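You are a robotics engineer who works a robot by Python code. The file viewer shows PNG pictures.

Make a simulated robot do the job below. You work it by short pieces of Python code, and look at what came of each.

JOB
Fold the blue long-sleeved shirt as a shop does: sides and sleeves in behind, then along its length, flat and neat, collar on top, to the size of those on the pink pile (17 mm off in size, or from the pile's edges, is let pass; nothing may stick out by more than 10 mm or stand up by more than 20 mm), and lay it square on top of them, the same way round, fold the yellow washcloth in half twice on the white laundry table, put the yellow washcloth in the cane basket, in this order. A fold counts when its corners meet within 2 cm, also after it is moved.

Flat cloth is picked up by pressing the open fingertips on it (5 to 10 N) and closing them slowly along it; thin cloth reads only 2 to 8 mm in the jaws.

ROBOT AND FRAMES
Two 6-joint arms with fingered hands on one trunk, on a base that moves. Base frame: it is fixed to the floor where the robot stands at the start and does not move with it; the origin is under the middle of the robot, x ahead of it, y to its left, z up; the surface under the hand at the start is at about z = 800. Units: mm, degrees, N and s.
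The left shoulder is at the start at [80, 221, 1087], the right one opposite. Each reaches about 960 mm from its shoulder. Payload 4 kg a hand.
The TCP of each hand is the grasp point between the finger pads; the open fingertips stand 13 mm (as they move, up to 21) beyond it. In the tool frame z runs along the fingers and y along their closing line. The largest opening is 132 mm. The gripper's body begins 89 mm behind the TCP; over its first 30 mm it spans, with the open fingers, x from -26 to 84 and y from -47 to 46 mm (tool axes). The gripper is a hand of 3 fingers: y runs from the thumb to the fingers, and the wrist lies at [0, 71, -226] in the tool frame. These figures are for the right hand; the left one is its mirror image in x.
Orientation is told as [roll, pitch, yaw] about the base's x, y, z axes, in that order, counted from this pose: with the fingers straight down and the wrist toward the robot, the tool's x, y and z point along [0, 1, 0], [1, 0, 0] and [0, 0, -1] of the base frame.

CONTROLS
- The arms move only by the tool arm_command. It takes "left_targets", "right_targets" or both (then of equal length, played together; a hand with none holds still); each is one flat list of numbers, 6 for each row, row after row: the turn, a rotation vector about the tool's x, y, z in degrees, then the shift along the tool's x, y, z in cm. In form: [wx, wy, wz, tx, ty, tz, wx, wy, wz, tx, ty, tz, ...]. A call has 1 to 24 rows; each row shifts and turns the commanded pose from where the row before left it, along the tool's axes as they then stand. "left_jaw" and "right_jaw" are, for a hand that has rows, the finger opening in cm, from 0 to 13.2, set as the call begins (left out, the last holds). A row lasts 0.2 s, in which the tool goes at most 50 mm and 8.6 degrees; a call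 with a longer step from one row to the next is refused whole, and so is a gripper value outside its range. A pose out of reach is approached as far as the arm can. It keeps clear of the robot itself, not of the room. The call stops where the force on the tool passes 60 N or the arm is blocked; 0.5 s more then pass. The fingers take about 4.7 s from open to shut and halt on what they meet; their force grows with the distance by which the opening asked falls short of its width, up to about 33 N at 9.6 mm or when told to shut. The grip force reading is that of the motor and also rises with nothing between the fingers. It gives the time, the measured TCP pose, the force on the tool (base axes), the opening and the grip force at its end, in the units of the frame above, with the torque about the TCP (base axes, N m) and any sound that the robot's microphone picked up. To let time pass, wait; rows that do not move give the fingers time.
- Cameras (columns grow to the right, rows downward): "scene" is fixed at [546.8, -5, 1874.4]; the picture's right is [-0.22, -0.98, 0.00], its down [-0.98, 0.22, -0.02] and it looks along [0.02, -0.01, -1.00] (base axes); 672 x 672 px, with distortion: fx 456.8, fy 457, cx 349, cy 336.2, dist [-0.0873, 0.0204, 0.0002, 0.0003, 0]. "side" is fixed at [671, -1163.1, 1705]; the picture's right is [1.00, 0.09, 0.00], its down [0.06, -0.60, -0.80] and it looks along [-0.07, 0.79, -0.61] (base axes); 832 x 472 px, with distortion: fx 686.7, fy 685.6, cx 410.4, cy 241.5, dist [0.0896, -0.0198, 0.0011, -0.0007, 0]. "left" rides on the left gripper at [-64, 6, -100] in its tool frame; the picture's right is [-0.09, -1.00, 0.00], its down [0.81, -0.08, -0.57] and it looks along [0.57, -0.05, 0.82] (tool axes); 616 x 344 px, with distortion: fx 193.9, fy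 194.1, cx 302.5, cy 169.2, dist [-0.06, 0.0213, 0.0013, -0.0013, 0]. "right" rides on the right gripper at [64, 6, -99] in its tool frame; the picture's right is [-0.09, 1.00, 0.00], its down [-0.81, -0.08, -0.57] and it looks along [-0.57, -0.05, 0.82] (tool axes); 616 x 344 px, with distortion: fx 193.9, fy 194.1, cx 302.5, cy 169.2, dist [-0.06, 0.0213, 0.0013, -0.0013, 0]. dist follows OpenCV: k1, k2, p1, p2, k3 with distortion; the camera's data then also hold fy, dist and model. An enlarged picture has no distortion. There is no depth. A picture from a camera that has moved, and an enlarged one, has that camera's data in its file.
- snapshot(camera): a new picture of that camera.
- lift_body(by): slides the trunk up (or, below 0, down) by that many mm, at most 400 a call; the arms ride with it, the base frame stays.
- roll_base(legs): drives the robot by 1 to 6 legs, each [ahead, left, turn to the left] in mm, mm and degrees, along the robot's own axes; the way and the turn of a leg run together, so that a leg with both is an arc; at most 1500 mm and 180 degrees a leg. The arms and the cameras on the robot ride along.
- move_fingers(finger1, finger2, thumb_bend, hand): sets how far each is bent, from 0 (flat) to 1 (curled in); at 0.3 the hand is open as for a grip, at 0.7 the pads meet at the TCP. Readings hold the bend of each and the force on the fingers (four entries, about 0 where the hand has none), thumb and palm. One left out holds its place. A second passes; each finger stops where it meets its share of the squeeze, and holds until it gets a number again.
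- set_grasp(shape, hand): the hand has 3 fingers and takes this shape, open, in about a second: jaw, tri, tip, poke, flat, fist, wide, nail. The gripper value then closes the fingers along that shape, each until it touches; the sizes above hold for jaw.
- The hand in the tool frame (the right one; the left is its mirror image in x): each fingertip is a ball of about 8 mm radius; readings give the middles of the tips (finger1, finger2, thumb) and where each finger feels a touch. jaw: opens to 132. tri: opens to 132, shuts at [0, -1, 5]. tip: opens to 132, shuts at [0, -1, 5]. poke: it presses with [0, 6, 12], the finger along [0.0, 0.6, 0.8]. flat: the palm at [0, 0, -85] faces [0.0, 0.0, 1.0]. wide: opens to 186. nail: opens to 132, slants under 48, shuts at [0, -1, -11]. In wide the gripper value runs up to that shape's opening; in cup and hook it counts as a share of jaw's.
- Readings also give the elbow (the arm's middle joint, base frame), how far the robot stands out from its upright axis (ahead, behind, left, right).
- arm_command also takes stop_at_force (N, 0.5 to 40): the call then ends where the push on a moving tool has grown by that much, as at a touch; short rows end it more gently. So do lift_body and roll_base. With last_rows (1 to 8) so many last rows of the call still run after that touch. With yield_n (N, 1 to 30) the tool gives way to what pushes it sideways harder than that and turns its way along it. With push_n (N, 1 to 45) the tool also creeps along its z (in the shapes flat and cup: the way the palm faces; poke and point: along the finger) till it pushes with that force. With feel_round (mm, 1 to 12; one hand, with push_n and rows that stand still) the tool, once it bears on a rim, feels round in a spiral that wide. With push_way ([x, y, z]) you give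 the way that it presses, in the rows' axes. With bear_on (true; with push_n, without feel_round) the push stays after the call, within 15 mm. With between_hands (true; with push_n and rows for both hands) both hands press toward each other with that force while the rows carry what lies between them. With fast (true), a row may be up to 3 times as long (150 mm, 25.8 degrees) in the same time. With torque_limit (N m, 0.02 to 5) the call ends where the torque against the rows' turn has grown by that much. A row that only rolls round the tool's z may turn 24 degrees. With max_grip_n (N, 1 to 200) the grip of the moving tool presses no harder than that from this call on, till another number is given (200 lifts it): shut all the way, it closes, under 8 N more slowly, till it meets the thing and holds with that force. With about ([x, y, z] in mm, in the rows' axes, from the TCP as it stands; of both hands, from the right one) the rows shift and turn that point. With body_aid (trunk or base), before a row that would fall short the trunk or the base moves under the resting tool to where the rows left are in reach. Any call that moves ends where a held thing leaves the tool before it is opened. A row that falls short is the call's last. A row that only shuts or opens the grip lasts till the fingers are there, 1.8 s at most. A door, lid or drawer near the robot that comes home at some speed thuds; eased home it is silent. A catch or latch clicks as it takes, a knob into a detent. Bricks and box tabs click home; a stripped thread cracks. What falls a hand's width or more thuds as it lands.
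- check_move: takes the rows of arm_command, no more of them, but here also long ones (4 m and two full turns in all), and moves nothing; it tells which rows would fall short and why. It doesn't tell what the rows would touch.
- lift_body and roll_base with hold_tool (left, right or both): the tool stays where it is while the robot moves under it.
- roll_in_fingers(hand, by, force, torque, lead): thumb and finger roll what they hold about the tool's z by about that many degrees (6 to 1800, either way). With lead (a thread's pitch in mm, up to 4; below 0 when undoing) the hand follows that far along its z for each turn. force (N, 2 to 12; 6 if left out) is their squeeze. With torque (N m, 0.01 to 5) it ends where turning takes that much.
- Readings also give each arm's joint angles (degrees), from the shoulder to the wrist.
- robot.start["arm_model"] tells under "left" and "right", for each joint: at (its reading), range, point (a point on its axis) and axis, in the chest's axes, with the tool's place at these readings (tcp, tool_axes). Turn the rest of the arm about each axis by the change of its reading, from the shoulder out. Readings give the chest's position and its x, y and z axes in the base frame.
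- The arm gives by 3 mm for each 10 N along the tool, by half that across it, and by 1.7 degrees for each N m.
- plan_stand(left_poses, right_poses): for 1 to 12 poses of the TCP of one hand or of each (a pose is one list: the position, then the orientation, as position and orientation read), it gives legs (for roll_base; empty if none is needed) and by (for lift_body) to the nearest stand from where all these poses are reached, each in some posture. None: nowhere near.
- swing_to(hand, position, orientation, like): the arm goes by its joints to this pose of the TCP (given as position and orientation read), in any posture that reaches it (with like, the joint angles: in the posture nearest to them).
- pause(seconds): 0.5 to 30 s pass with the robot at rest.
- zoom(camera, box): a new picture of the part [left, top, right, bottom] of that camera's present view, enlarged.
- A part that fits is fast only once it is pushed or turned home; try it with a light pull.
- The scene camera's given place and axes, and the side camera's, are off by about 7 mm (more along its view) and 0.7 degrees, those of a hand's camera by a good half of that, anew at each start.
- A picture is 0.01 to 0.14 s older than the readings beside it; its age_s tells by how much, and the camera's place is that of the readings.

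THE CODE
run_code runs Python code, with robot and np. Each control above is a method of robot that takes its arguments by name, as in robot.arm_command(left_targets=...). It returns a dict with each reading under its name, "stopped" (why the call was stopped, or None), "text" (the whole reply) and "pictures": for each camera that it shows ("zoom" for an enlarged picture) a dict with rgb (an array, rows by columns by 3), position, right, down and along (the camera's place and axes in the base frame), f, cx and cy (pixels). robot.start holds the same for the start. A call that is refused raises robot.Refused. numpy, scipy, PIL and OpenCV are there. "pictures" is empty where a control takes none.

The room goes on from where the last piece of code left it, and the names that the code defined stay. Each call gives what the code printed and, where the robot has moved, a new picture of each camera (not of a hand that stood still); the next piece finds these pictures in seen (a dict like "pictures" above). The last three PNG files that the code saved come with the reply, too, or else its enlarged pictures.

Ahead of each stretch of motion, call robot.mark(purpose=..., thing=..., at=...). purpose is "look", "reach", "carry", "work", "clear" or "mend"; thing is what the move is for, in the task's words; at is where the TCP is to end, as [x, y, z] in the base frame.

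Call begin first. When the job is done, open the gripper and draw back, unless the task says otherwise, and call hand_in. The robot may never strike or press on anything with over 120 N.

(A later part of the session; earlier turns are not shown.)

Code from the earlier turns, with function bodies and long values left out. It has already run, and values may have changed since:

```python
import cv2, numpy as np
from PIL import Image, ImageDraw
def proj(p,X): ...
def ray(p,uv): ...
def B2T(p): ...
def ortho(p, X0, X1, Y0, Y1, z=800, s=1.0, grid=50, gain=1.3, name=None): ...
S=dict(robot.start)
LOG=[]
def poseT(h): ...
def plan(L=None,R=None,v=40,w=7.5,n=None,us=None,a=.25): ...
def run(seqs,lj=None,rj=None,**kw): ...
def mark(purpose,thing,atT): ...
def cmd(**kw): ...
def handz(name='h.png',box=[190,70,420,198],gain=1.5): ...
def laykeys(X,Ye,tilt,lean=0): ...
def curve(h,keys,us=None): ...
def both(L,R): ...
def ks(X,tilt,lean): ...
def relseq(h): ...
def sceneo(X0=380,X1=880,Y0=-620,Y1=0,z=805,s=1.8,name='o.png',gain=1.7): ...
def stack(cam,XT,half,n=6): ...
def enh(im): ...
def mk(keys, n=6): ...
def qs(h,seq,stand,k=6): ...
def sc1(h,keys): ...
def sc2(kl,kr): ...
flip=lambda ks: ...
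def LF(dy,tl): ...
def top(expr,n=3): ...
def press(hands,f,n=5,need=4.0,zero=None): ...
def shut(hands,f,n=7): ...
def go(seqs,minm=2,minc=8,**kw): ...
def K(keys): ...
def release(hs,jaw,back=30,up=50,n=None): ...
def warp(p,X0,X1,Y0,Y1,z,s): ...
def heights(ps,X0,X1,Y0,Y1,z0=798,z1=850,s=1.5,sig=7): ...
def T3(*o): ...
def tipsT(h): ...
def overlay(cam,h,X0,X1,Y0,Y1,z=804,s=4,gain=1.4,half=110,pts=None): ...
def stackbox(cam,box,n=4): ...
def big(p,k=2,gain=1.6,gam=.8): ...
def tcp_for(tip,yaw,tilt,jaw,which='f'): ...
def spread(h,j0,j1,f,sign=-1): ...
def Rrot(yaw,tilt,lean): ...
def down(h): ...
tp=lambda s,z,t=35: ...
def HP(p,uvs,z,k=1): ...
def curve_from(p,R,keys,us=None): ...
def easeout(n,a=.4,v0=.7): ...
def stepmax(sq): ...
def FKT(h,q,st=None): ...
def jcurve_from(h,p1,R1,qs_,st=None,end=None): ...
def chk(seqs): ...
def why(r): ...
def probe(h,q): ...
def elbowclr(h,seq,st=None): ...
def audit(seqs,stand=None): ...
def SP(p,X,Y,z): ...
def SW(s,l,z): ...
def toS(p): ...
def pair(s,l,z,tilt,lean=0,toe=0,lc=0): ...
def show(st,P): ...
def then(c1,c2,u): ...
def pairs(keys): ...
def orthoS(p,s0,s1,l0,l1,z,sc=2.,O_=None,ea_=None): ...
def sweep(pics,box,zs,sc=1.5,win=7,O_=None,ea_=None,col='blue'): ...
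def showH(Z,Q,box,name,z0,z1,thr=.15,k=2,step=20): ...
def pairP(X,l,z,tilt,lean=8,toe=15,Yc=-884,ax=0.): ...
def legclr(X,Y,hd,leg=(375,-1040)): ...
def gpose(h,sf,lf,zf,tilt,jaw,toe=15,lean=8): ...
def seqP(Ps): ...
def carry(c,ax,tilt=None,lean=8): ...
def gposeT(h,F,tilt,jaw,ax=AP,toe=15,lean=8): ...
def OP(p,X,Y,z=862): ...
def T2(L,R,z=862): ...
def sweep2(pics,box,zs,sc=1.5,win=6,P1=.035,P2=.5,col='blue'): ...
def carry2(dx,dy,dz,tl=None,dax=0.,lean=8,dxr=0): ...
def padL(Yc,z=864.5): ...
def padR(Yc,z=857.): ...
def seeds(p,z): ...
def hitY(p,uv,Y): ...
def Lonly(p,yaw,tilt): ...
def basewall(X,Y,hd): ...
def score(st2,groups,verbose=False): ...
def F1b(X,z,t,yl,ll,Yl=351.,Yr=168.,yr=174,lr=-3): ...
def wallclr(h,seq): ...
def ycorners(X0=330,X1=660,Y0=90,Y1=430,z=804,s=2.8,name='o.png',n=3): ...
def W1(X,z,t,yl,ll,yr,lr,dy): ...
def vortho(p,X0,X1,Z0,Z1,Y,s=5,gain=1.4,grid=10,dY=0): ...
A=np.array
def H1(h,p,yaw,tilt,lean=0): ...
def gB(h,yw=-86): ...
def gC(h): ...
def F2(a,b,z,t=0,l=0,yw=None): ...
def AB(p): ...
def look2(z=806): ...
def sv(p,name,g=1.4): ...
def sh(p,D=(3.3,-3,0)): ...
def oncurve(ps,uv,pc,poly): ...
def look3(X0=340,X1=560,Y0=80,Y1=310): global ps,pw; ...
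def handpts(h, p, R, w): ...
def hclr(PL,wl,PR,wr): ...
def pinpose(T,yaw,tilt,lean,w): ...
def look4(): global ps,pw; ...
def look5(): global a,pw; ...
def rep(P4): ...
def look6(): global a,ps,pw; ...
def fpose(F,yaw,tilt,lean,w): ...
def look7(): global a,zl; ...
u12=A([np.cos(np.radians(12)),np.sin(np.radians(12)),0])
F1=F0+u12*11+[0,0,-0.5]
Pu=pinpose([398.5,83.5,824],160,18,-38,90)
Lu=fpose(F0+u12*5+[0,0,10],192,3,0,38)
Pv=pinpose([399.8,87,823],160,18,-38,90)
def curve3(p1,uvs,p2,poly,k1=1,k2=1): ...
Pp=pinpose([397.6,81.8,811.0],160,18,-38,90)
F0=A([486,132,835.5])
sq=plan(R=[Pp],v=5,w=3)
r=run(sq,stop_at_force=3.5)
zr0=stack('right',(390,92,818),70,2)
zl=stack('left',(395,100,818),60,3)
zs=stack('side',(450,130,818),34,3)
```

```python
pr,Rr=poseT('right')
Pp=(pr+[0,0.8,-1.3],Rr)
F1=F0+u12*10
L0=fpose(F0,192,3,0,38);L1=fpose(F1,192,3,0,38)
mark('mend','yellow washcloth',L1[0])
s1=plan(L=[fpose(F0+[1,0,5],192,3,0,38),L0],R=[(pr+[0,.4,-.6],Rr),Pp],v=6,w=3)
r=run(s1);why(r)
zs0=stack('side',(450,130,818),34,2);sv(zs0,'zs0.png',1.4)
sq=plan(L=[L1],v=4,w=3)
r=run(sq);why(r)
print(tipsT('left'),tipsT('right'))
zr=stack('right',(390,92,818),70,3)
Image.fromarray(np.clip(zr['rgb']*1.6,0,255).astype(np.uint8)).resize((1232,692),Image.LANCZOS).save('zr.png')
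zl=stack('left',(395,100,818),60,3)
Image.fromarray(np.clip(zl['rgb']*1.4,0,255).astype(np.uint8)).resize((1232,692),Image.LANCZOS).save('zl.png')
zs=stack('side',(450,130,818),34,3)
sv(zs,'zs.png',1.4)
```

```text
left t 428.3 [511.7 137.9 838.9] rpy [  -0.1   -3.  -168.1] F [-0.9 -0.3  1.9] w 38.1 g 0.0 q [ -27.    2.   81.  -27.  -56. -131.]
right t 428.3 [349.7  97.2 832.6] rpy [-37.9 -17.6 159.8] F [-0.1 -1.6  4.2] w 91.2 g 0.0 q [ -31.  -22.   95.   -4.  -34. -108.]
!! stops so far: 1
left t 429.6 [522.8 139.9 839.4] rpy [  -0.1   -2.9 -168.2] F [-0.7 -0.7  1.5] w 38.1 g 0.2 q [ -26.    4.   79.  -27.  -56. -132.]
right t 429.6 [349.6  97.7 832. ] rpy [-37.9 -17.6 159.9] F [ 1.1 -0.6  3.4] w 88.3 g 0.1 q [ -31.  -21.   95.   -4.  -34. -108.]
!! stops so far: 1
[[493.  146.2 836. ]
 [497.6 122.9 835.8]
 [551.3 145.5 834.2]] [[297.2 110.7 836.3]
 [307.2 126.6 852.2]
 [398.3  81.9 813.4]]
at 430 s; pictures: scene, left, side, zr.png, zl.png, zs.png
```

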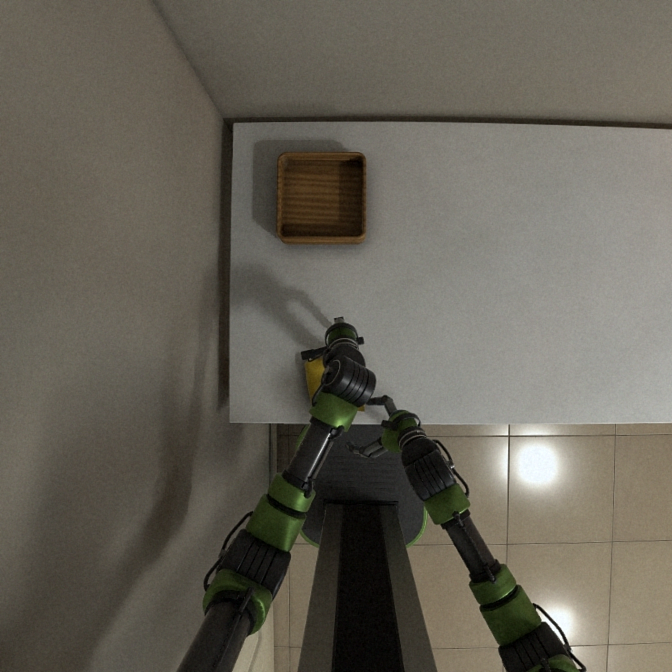

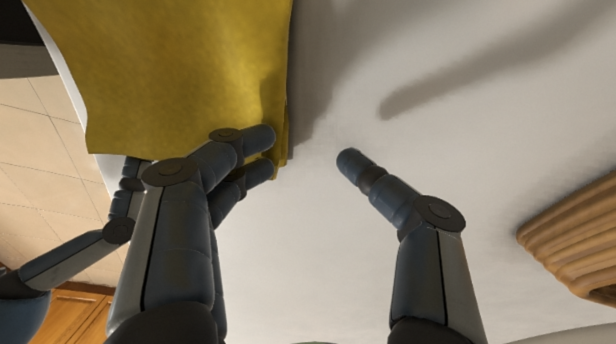

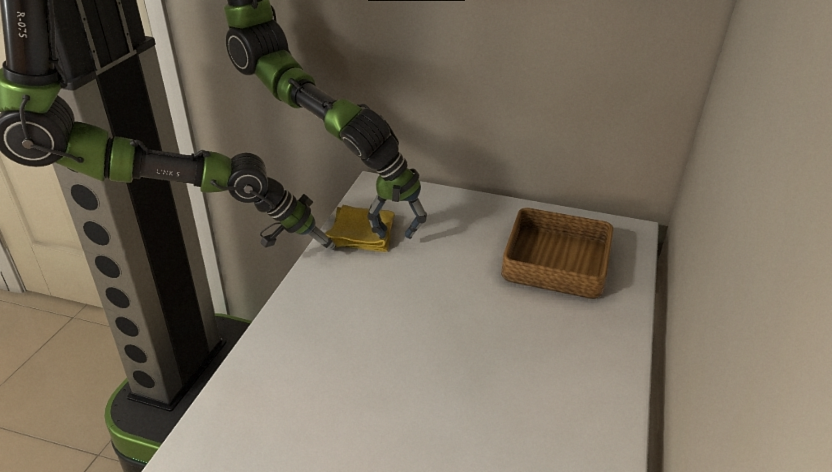

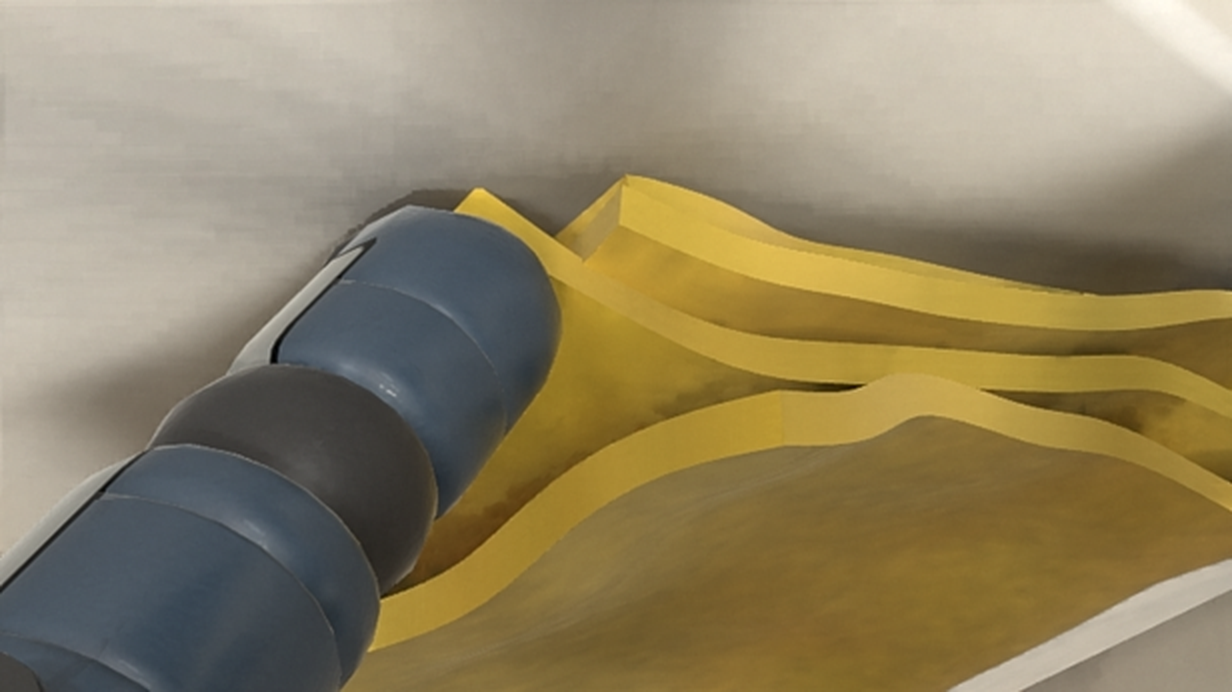

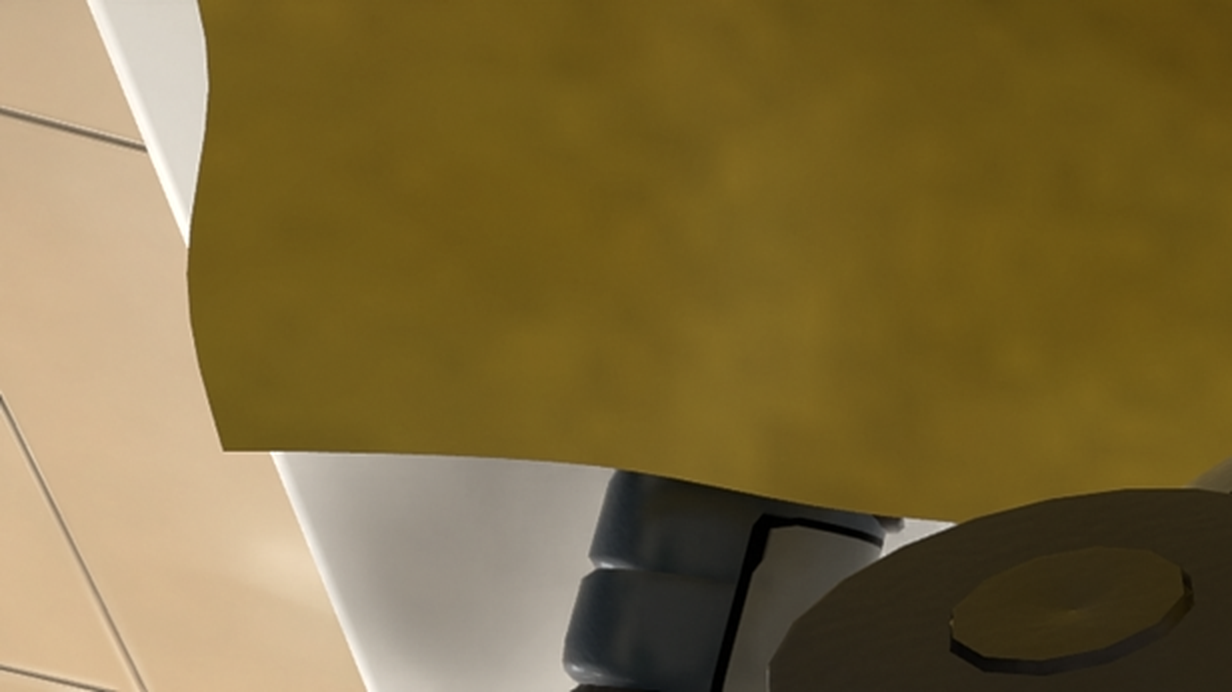

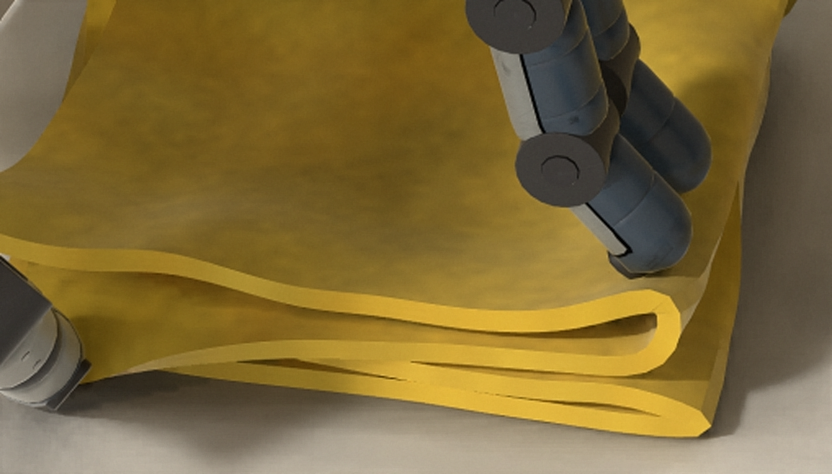

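```python
print(T3((zl,(112,225)),(zr,(390,222))))
zr2=stack('right',(365,180,815),45,3)
Image.fromarray(np.clip(zr2['rgb']*1.8,0,255).astype(np.uint8)).resize((1232,692),Image.LANCZOS).save('zr.png')
pw=stack('scene',(430,200,815),24,4);ortho(pw,340,520,150,260,z=817,s=5,grid=10,gain=1.6,name='o.png')
zs=stack('side',(430,170,818),42,3)
sv(zs,'zs.png',1.4)
```

```text
(array([379.3,  93.3, 831.6]), np.float64(0.5))
at 430 s; pictures: zr.png, o.png, zs.png
```

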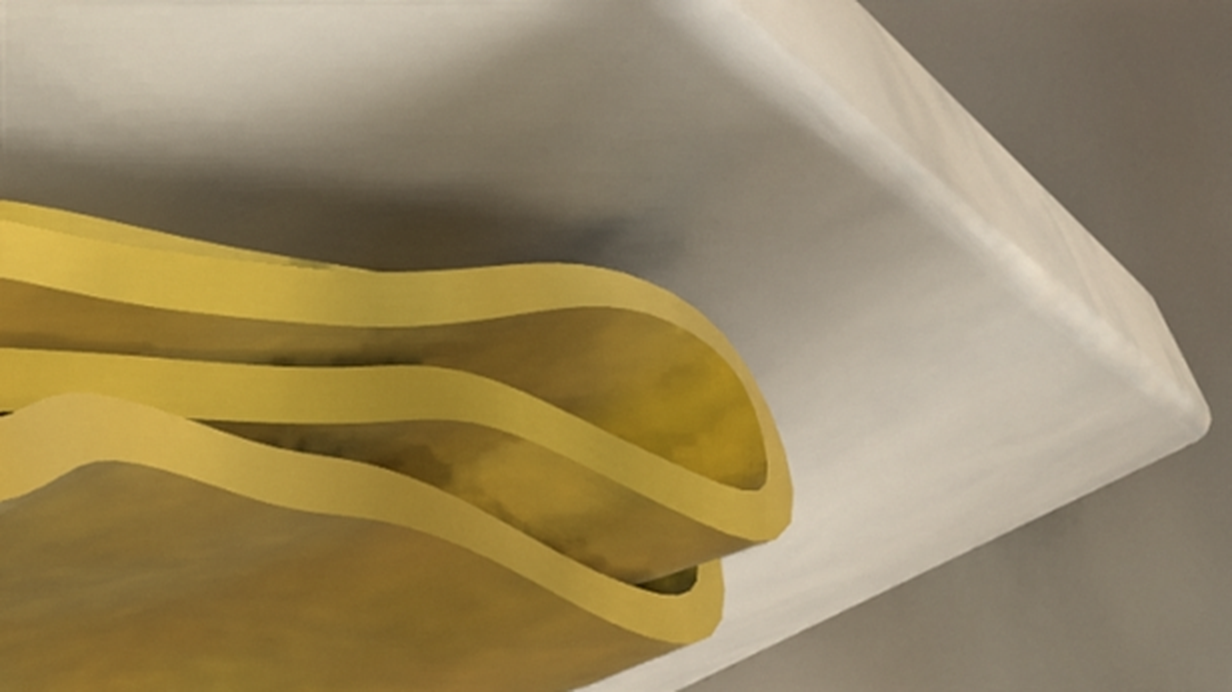

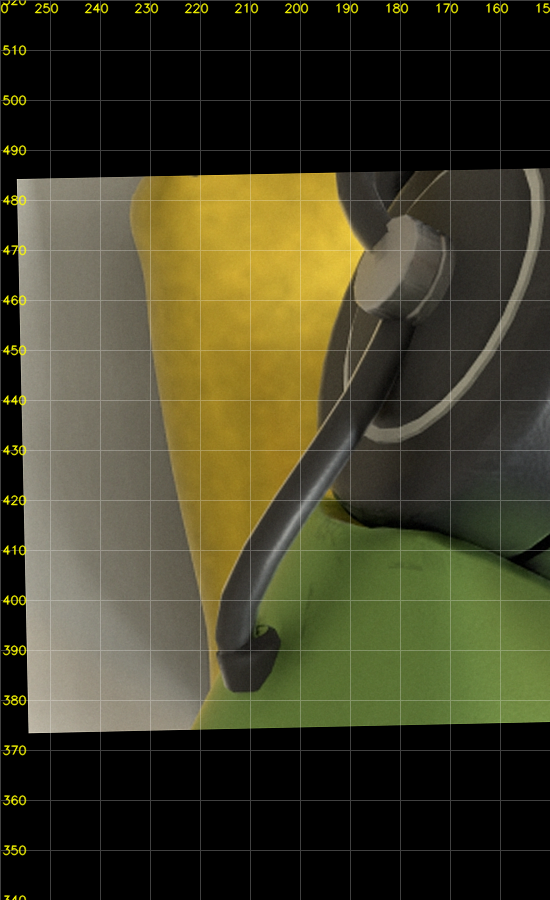

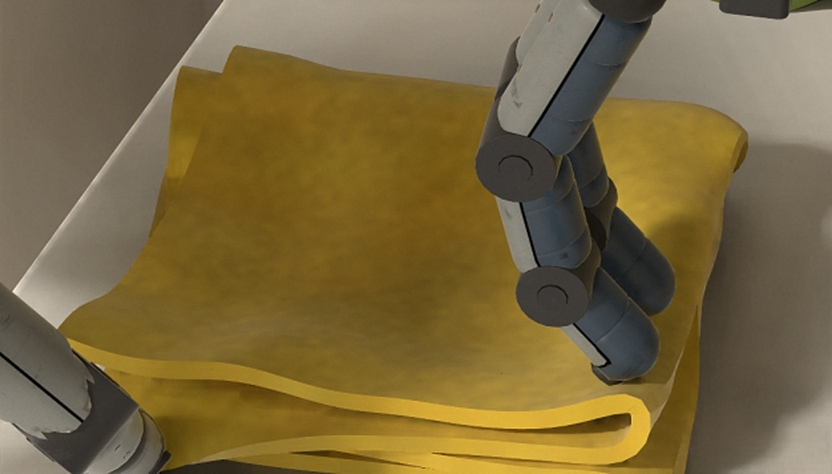

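```python
F0=A([480,126,822.5])
keys=[fpose([493,133,841],192,3,0,38),fpose([484,128,839],192,3,0,38),fpose([480,126,831],192,3,0,38),fpose(F0,192,3,0,38)]
mark('mend','yellow washcloth',keys[-1][0])
print(S['left_wrist_force'])
sq=plan(L=keys,v=6,w=3)
r=run(sq);why(r)
print(tipsT('left'),tipsT('right'));print({k:v for k,v in S.items() if 'left' in k and ('finger' in k or 'touch' in k)})
zr=stack('right',(390,92,818),70,3)
Image.fromarray(np.clip(zr['rgb']*1.6,0,255).astype(np.uint8)).resize((1232,692),Image.LANCZOS).save('zr.png')
zl=stack('left',(395,100,818),60,3)
Image.fromarray(np.clip(zl['rgb']*1.4,0,255).astype(np.uint8)).resize((1232,692),Image.LANCZOS).save('zl.png')
zs=stack('side',(450,130,818),34,3)
sv(zs,'zs.png',1.4)
```

```text
[-0.8, -0.5, 1.5]
left t 431.5 [506.6 131.2 826.8] rpy [   0.4   -3.1 -167.7] F [-1.5  0.3  3.2] w 38.1 g 0.0 q [ -28.    3.   79.  -28.  -55. -128.]
right t 431.5 [349.6  97.2 832.5] rpy [-37.9 -17.5 159.9] F [ 1.  -0.3  4.1] w 90.6 g 0.1 q [ -31.  -22.   95.   -4.  -34. -108.]
!! stops so far: 1
[[476.8 137.2 823.4]
 [481.6 113.9 823.4]
 [535.1 137.  821.5]] [[297.2 110.2 836.7]
 [307.1 126.1 852.6]
 [398.6  82.5 812.9]]
{'left_finger forces': [0.1, 0.0, 0.0, 0.0, 0.0, 0.0], 'left_fingertips': [[-12.3, 27.6, 4.8], [11.5, 27.9, 5.0], [0.3, -29.3, 3.7]], 'left_touch': [None, None, [-4.8, -33.6, 14.0]]}
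at 431 s; pictures: scene, left, side, zr.png, zl.png, zs.png
```

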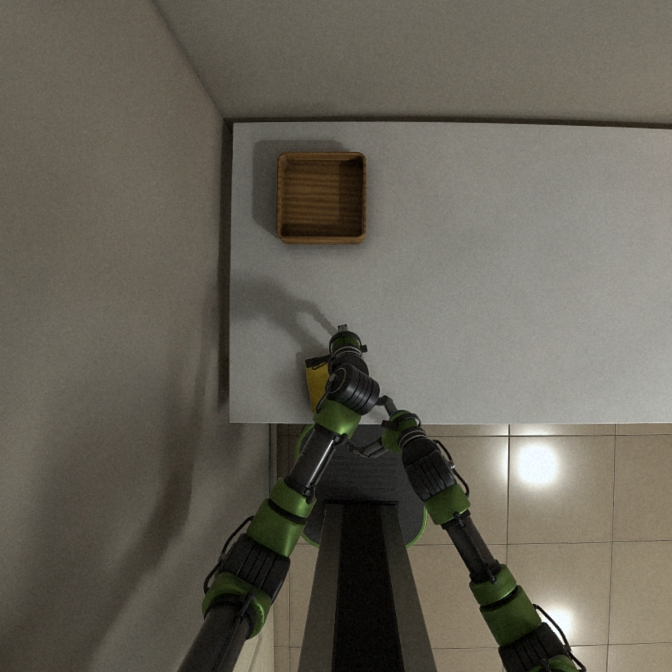

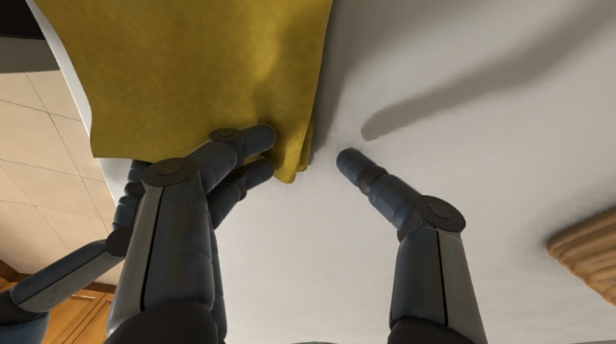

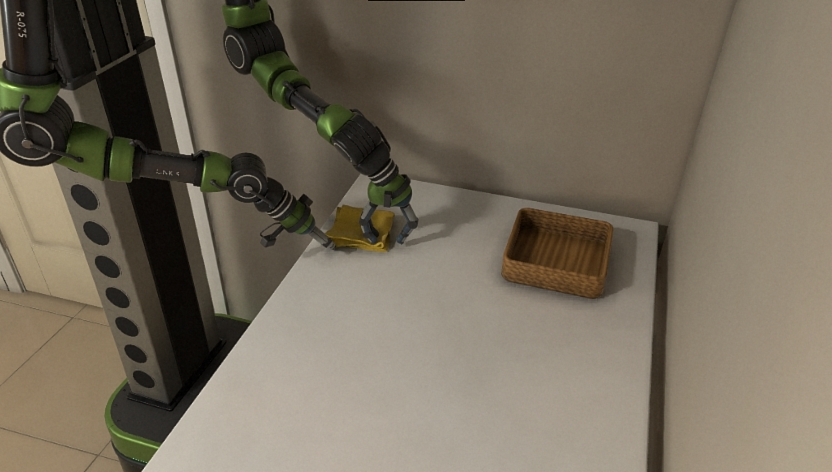

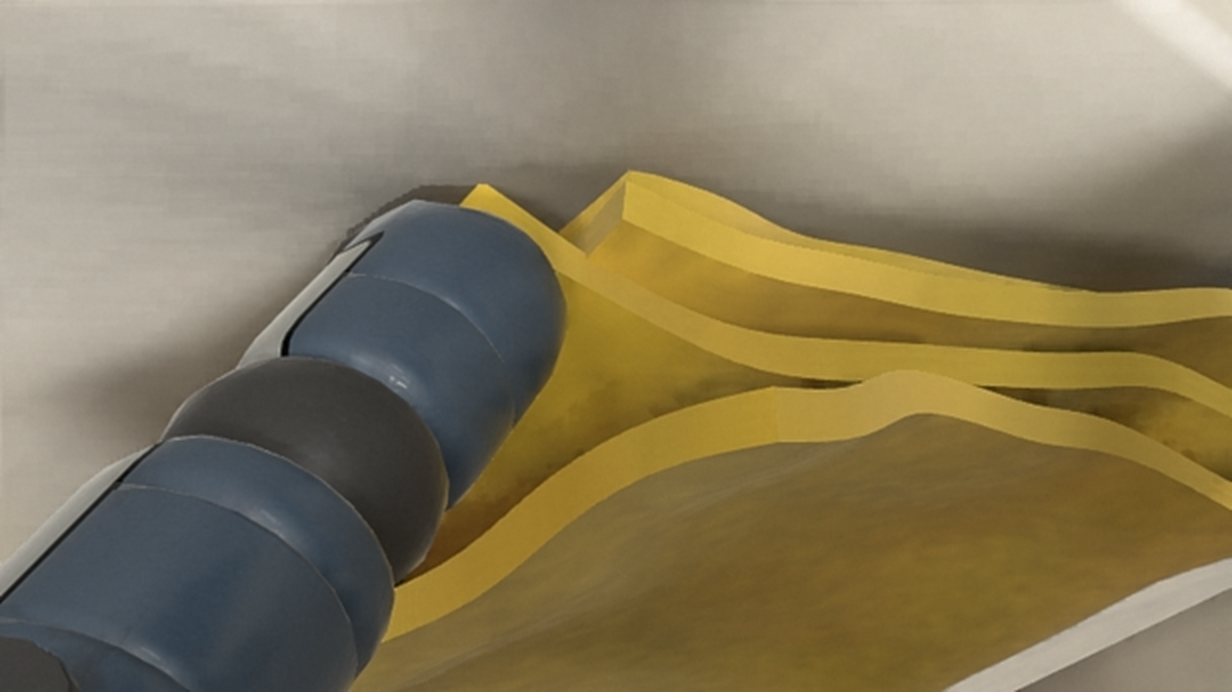

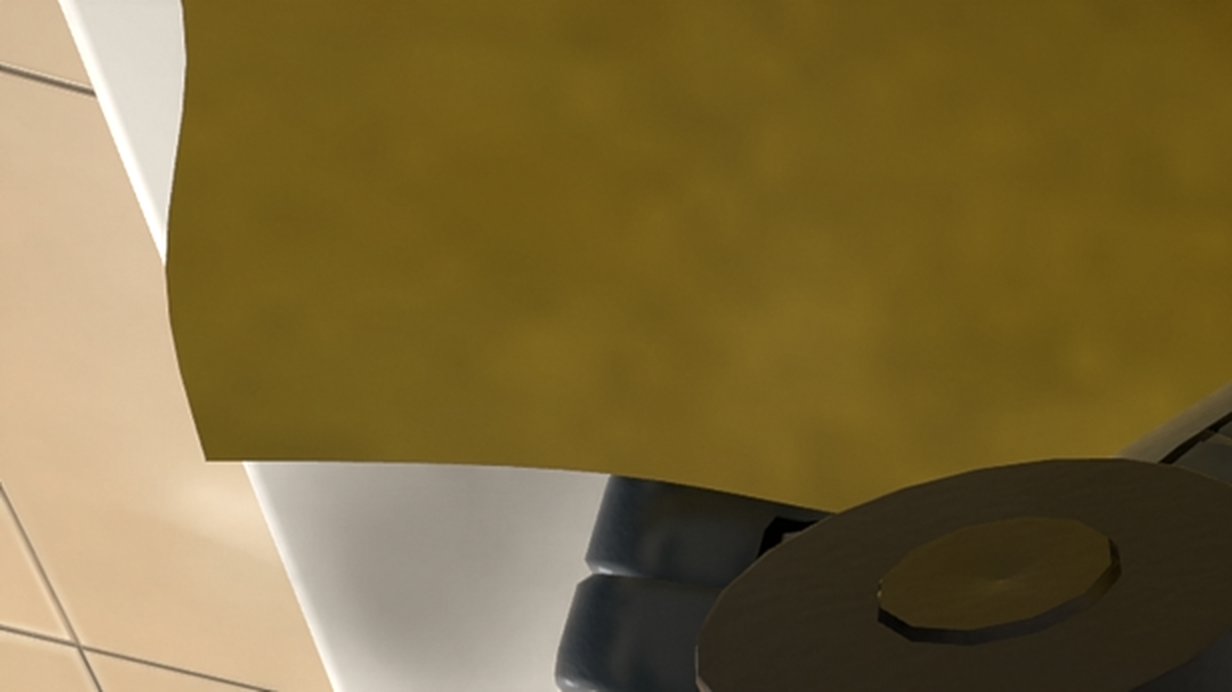

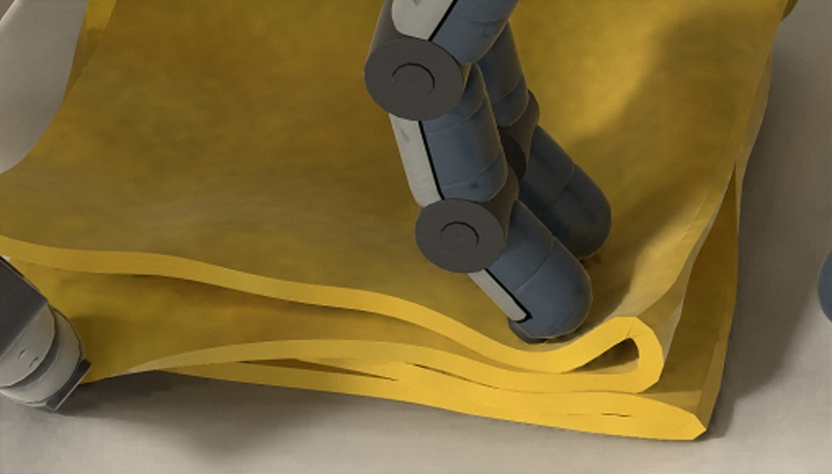

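```python
pl,Rl=poseT('left')
L1=(pl+u12*12+[0,0,-0.3],Rl)
mark('mend','yellow washcloth',L1[0])
sq=plan(L=[L1],v=3,w=3)
r=run(sq);why(r)
print(tipsT('left'),tipsT('right'))
def look8():
    global zr,zl,zs
    zr=stack('right',(390,92,818),70,3)
    Image.fromarray(np.clip(zr['rgb']*1.6,0,255).astype(np.uint8)).resize((1232,692),Image.LANCZOS).save('zr.png')
    zl=stack('left',(395,100,818),60,3)
    Image.fromarray(np.clip(zl['rgb']*1.4,0,255).astype(np.uint8)).resize((1232,692),Image.LANCZOS).save('zl.png')
    zs=stack('side',(450,130,818),34,3)
    sv(zs,'zs.png',1.4)
look8()
```

```text
left t 433.2 [517.5 133.5 826.2] rpy [   0.4   -3.2 -167.6] F [-2.3 -0.4  4.5] w 38.4 g 0.1 q [ -26.    4.   77.  -28.  -54. -129.]
right t 433.2 [349.4  96.9 832.7] rpy [-37.9 -17.5 159.9] F [ 0.4 -0.6  4.5] w 91.5 g 0.2 q [ -31.  -22.   95.   -4.  -34. -108.]
!! stops so far: 1
[[487.7 139.5 822.9]
 [492.5 116.2 822.8]
 [545.9 139.4 820.9]] [[297.  110.  836.9]
 [306.9 125.9 852.8]
 [397.4  82.9 812.5]]
at 433 s; pictures: scene, left, side, zr.png, zl.png, zs.png
```

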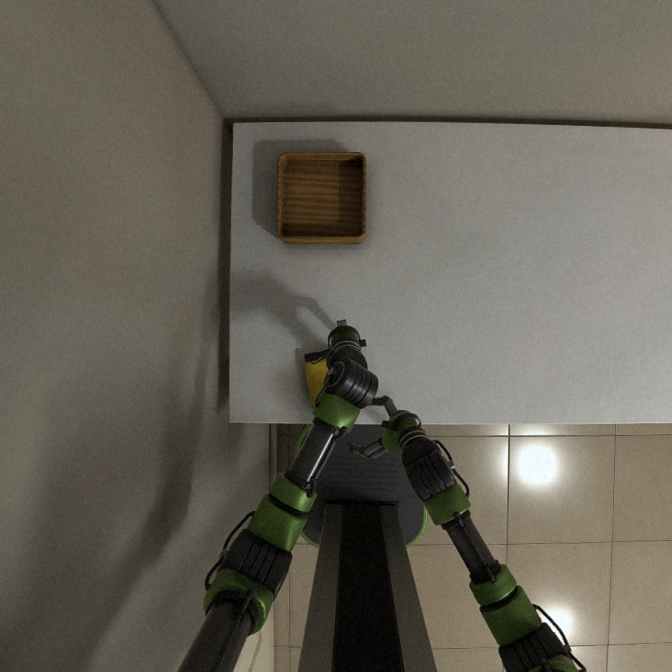

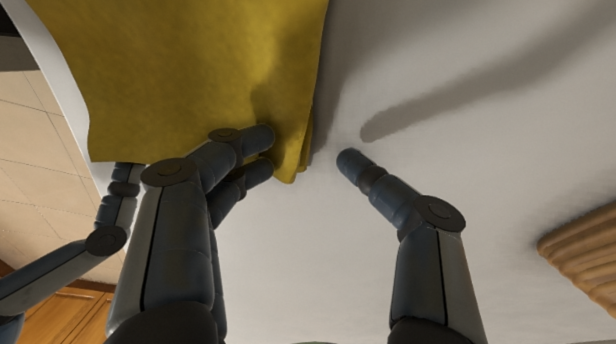

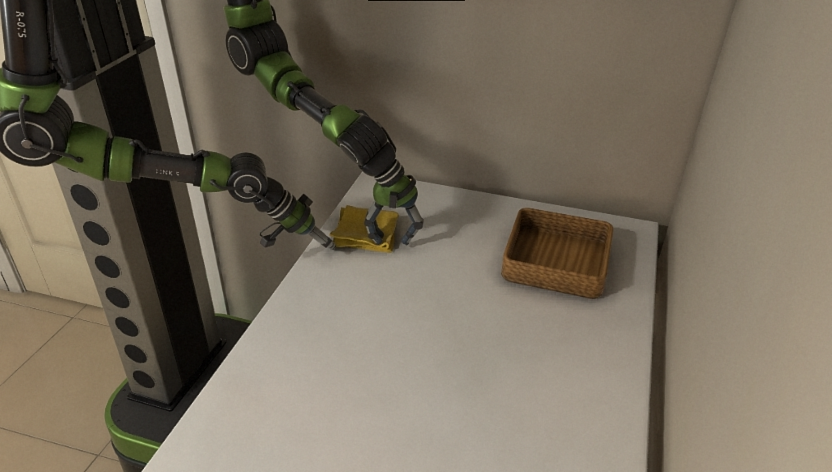

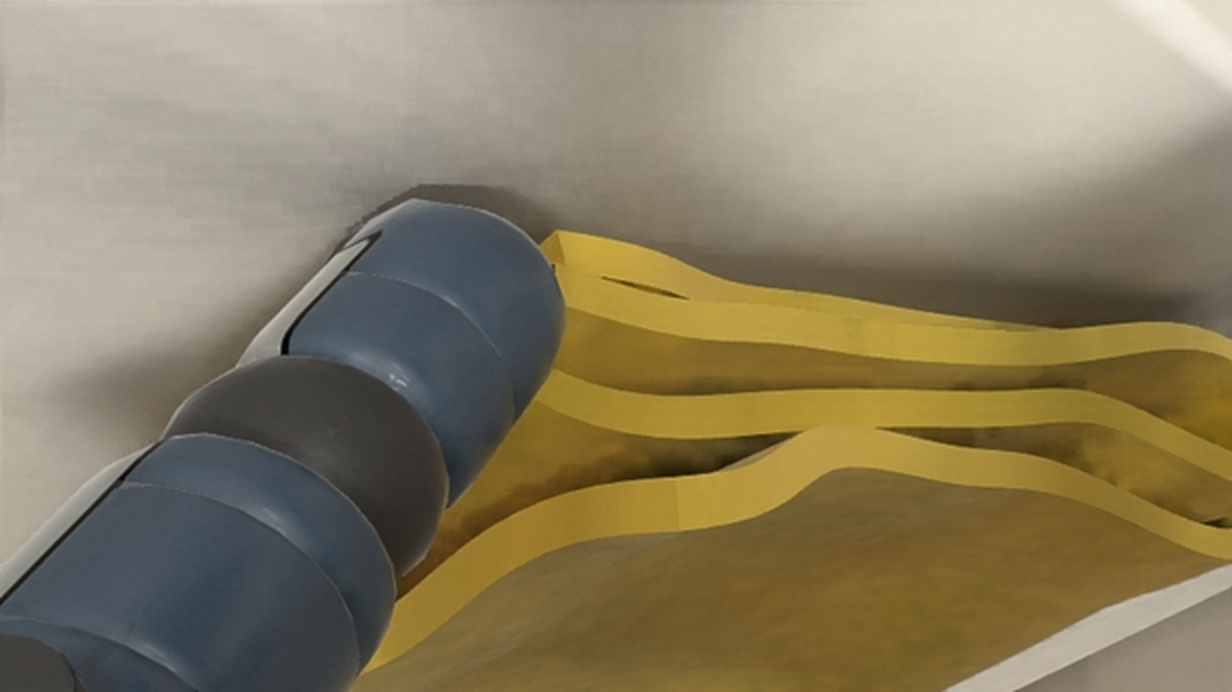

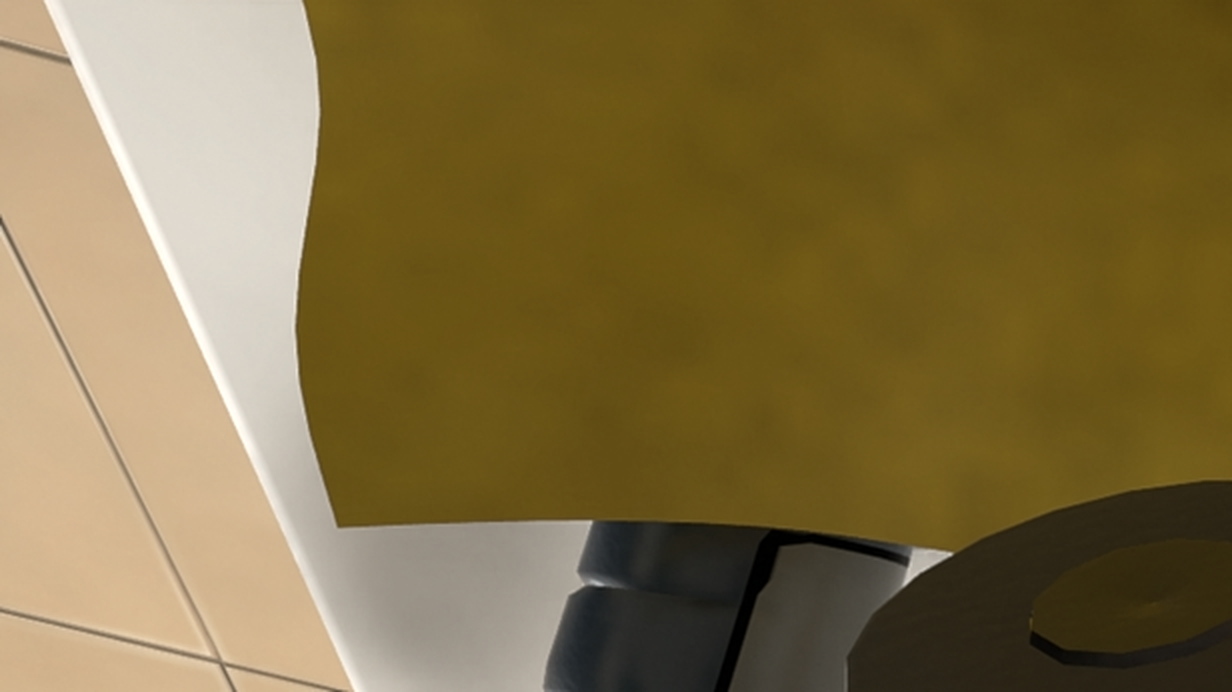

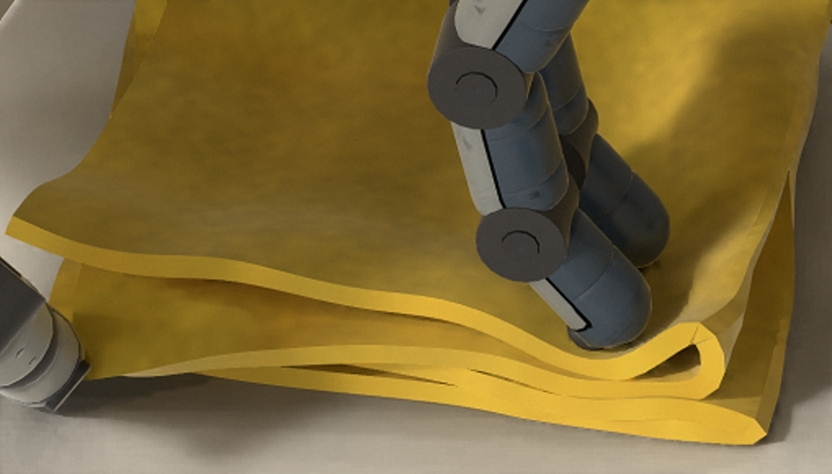

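```python
for h in('right','left'):
    p,R=poseT(h)
    print(h,S[h+'_touch'],S[h+'_finger forces'],S[h+'_fingertips'])
    for t in S[h+'_touch']:
        if t is not None: print((p+R@A(t)).round(1))
for x in LOG[-10:]: print(x.get('right_touch'),x.get('left_touch'))
print(T3((zl,(169,263)),(zr,(339,264))))
zs2=stack('side',(410,95,812),16,4);sv(zs2,'zs.png',1.5)
zs3=stack('side',(510,115,815),14,4);sv(zs3,'zs3.png',1.5)
```

```text
right [None, None, [4.9, -60.7, 13.8]] [0.0, 0.0, 0.1, 0.1, 3.9, 0.1] [[12.0, 52.5, 6.0], [-12.5, 53.6, 4.4], [0.0, -53.7, 5.4]]
[401.4  82.8 801.2]
left [None, None, [-4.8, -33.6, 14.0]] [0.0, 0.0, 0.0, 0.0, 0.0, 0.1] [[-12.3, 27.6, 4.8], [11.5, 27.9, 5.0], [0.3, -29.3, 3.7]]
[548.5 145.1 810.3]
None None
None None
None None
None None
None None
None None
[None, None, [5.7, -59.9, 12.8]] None
[None, None, [5.4, -60.0, 12.0]] None
[None, None, [5.8, -59.7, 13.4]] None
[None, None, [4.9, -60.7, 13.8]] None
(array([391.5,  94. , 833.7]), np.float64(0.3))
at 433 s; pictures: zs.png, zs3.png
```

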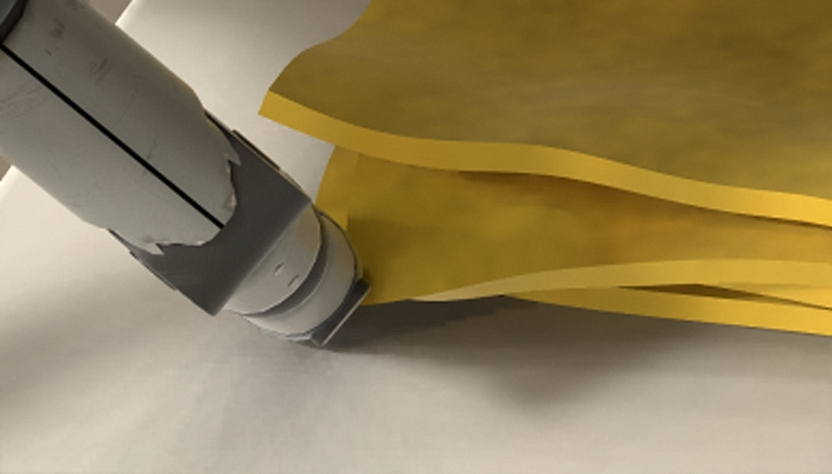

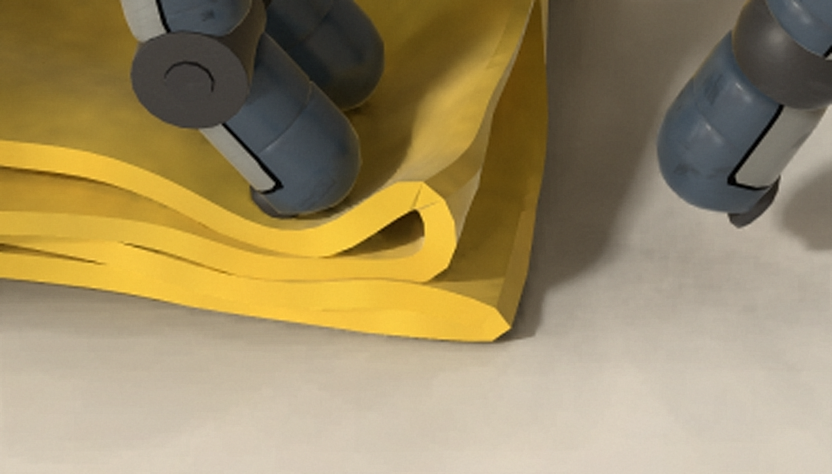

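```python
keys=[pinpose(k,160,12,-38,90) for k in([398,81,823.5],[409,86,824.5])]
mark('mend','yellow washcloth',pinpose([411.5,90.5,816],160,12,-38,90)[0])
sq=plan(R=keys,v=6,w=3);chk(sq)
r=run(sq);why(r)
print(tipsT('right'))
look8()
```

```text
every row is in reach
right fingertips at the last pose, as now bent (base frame): [[324.0, 42.0, 837.0], [337.0, 56.0, 852.0], [418.0, -9.0, 822.0]]
left t 435.3 [518.6 133.3 826.2] rpy [   0.4   -3.2 -167.7] F [-1.5  0.2  4.3] w 38.4 g 0.0 q [ -26.    4.   77.  -28.  -54. -129.]
right t 435.3 [359.2 102.  837.9] rpy [-38.1 -12.5 159.9] F [ 0.2 -0.9  0.3] w 90.9 g 0.1 q [ -34.  -22.   96.  -13.  -32. -100.]
!! stops so far: 1
[[306.6 115.1 837.4]
 [315.2 131.5 853.7]
 [408.9  86.1 822.9]]
at 435 s; pictures: scene, right, side, zr.png, zl.png, zs.png
```

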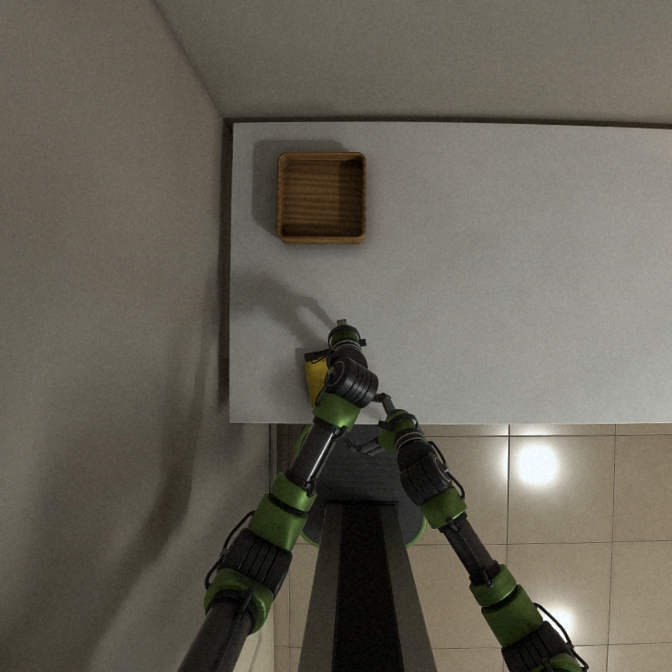

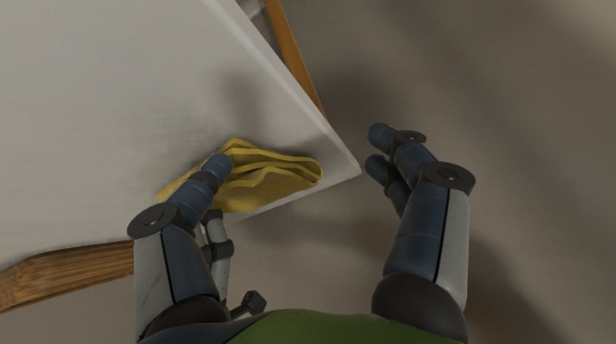

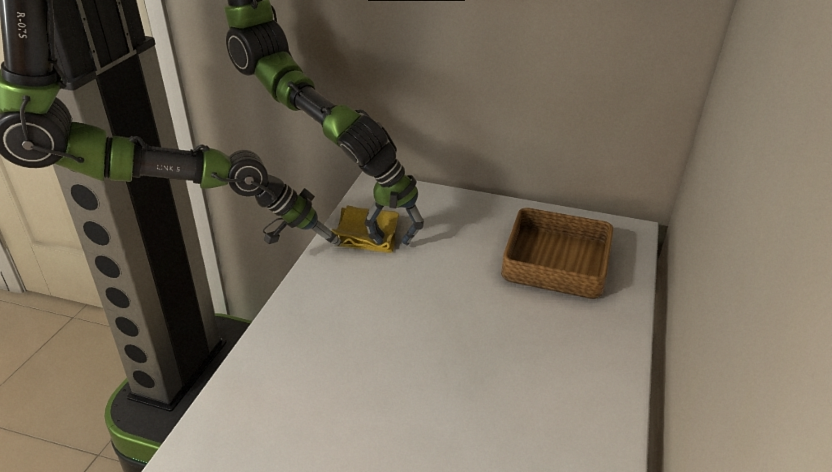

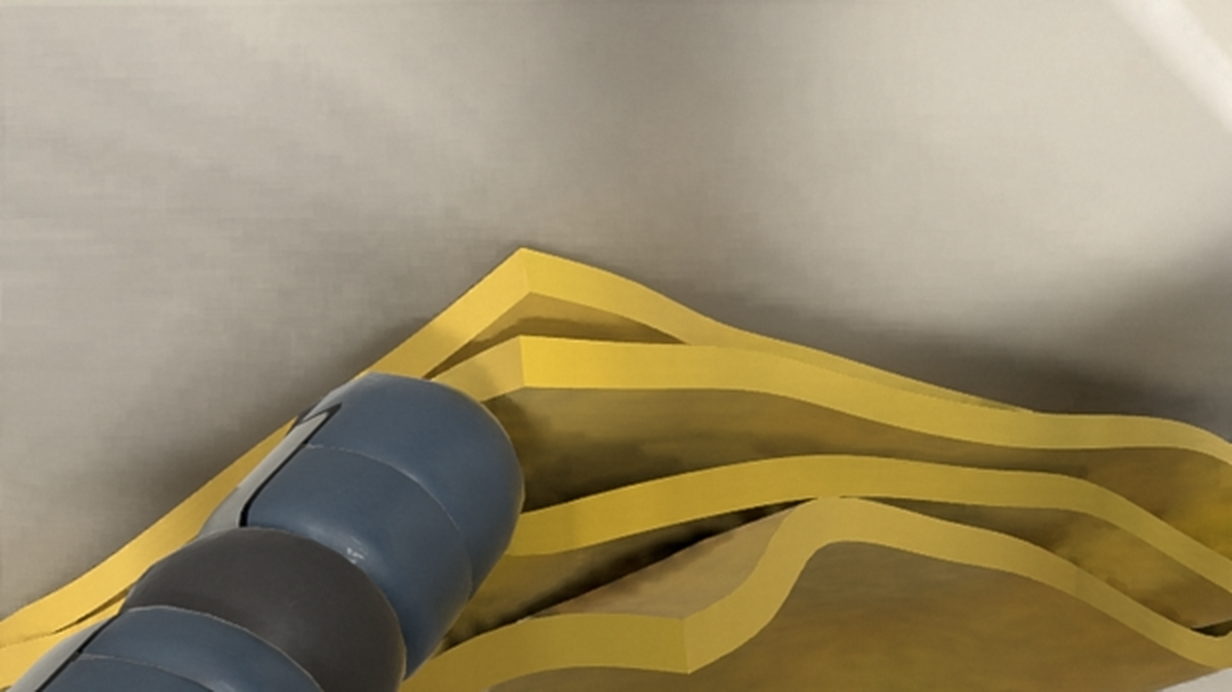

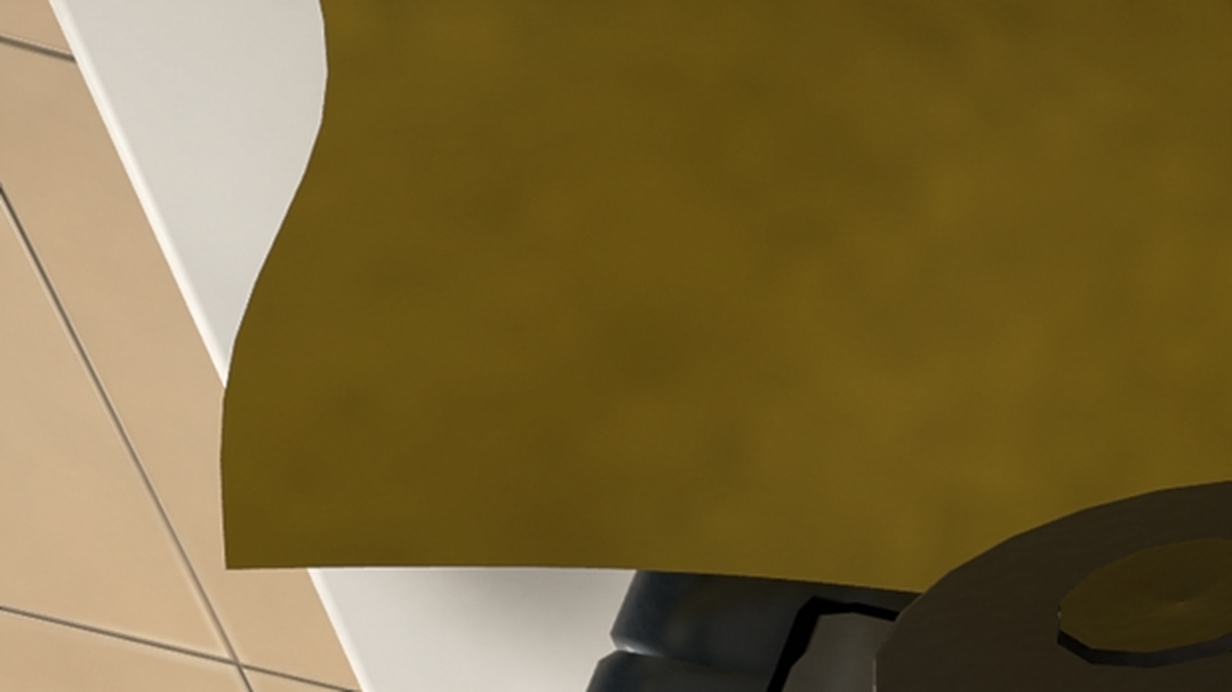

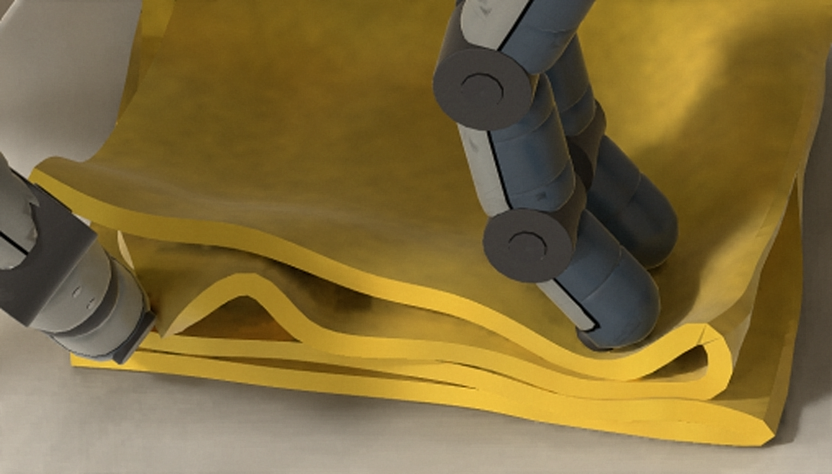

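```python
keys=[pinpose(k,160,12,-38,90) for k in([401,81,824],[394,72,829])]
mark('mend','yellow washcloth',keys[-1][0])
sq=plan(R=keys,v=6,w=3);chk(sq)
r=run(sq);why(r)
print(tipsT('right'))
look8()
```

```text
every row is in reach
right fingertips at the last pose, as now bent (base frame): [[306.0, 31.0, 842.0], [319.0, 45.0, 857.0], [400.0, -20.0, 829.0]]
left t 436.7 [518.6 133.3 826.2] rpy [   0.4   -3.2 -167.7] F [-0.8  0.3  4.4] w 38.4 g 0.1 q [ -26.    4.   77.  -28.  -54. -129.]
right t 436.7 [344.2  87.6 842.7] rpy [-37.8 -11.9 159.8] F [ 0.4 -0.1 -0.1] w 90.9 g 0.1 q [ -34.  -25.   99.  -14.  -32. -100.]
!! stops so far: 1
[[291.6 100.8 841.7]
 [300.1 117.2 857.8]
 [394.   71.5 828.2]]
at 437 s; pictures: scene, right, side, zr.png, zl.png, zs.png
```

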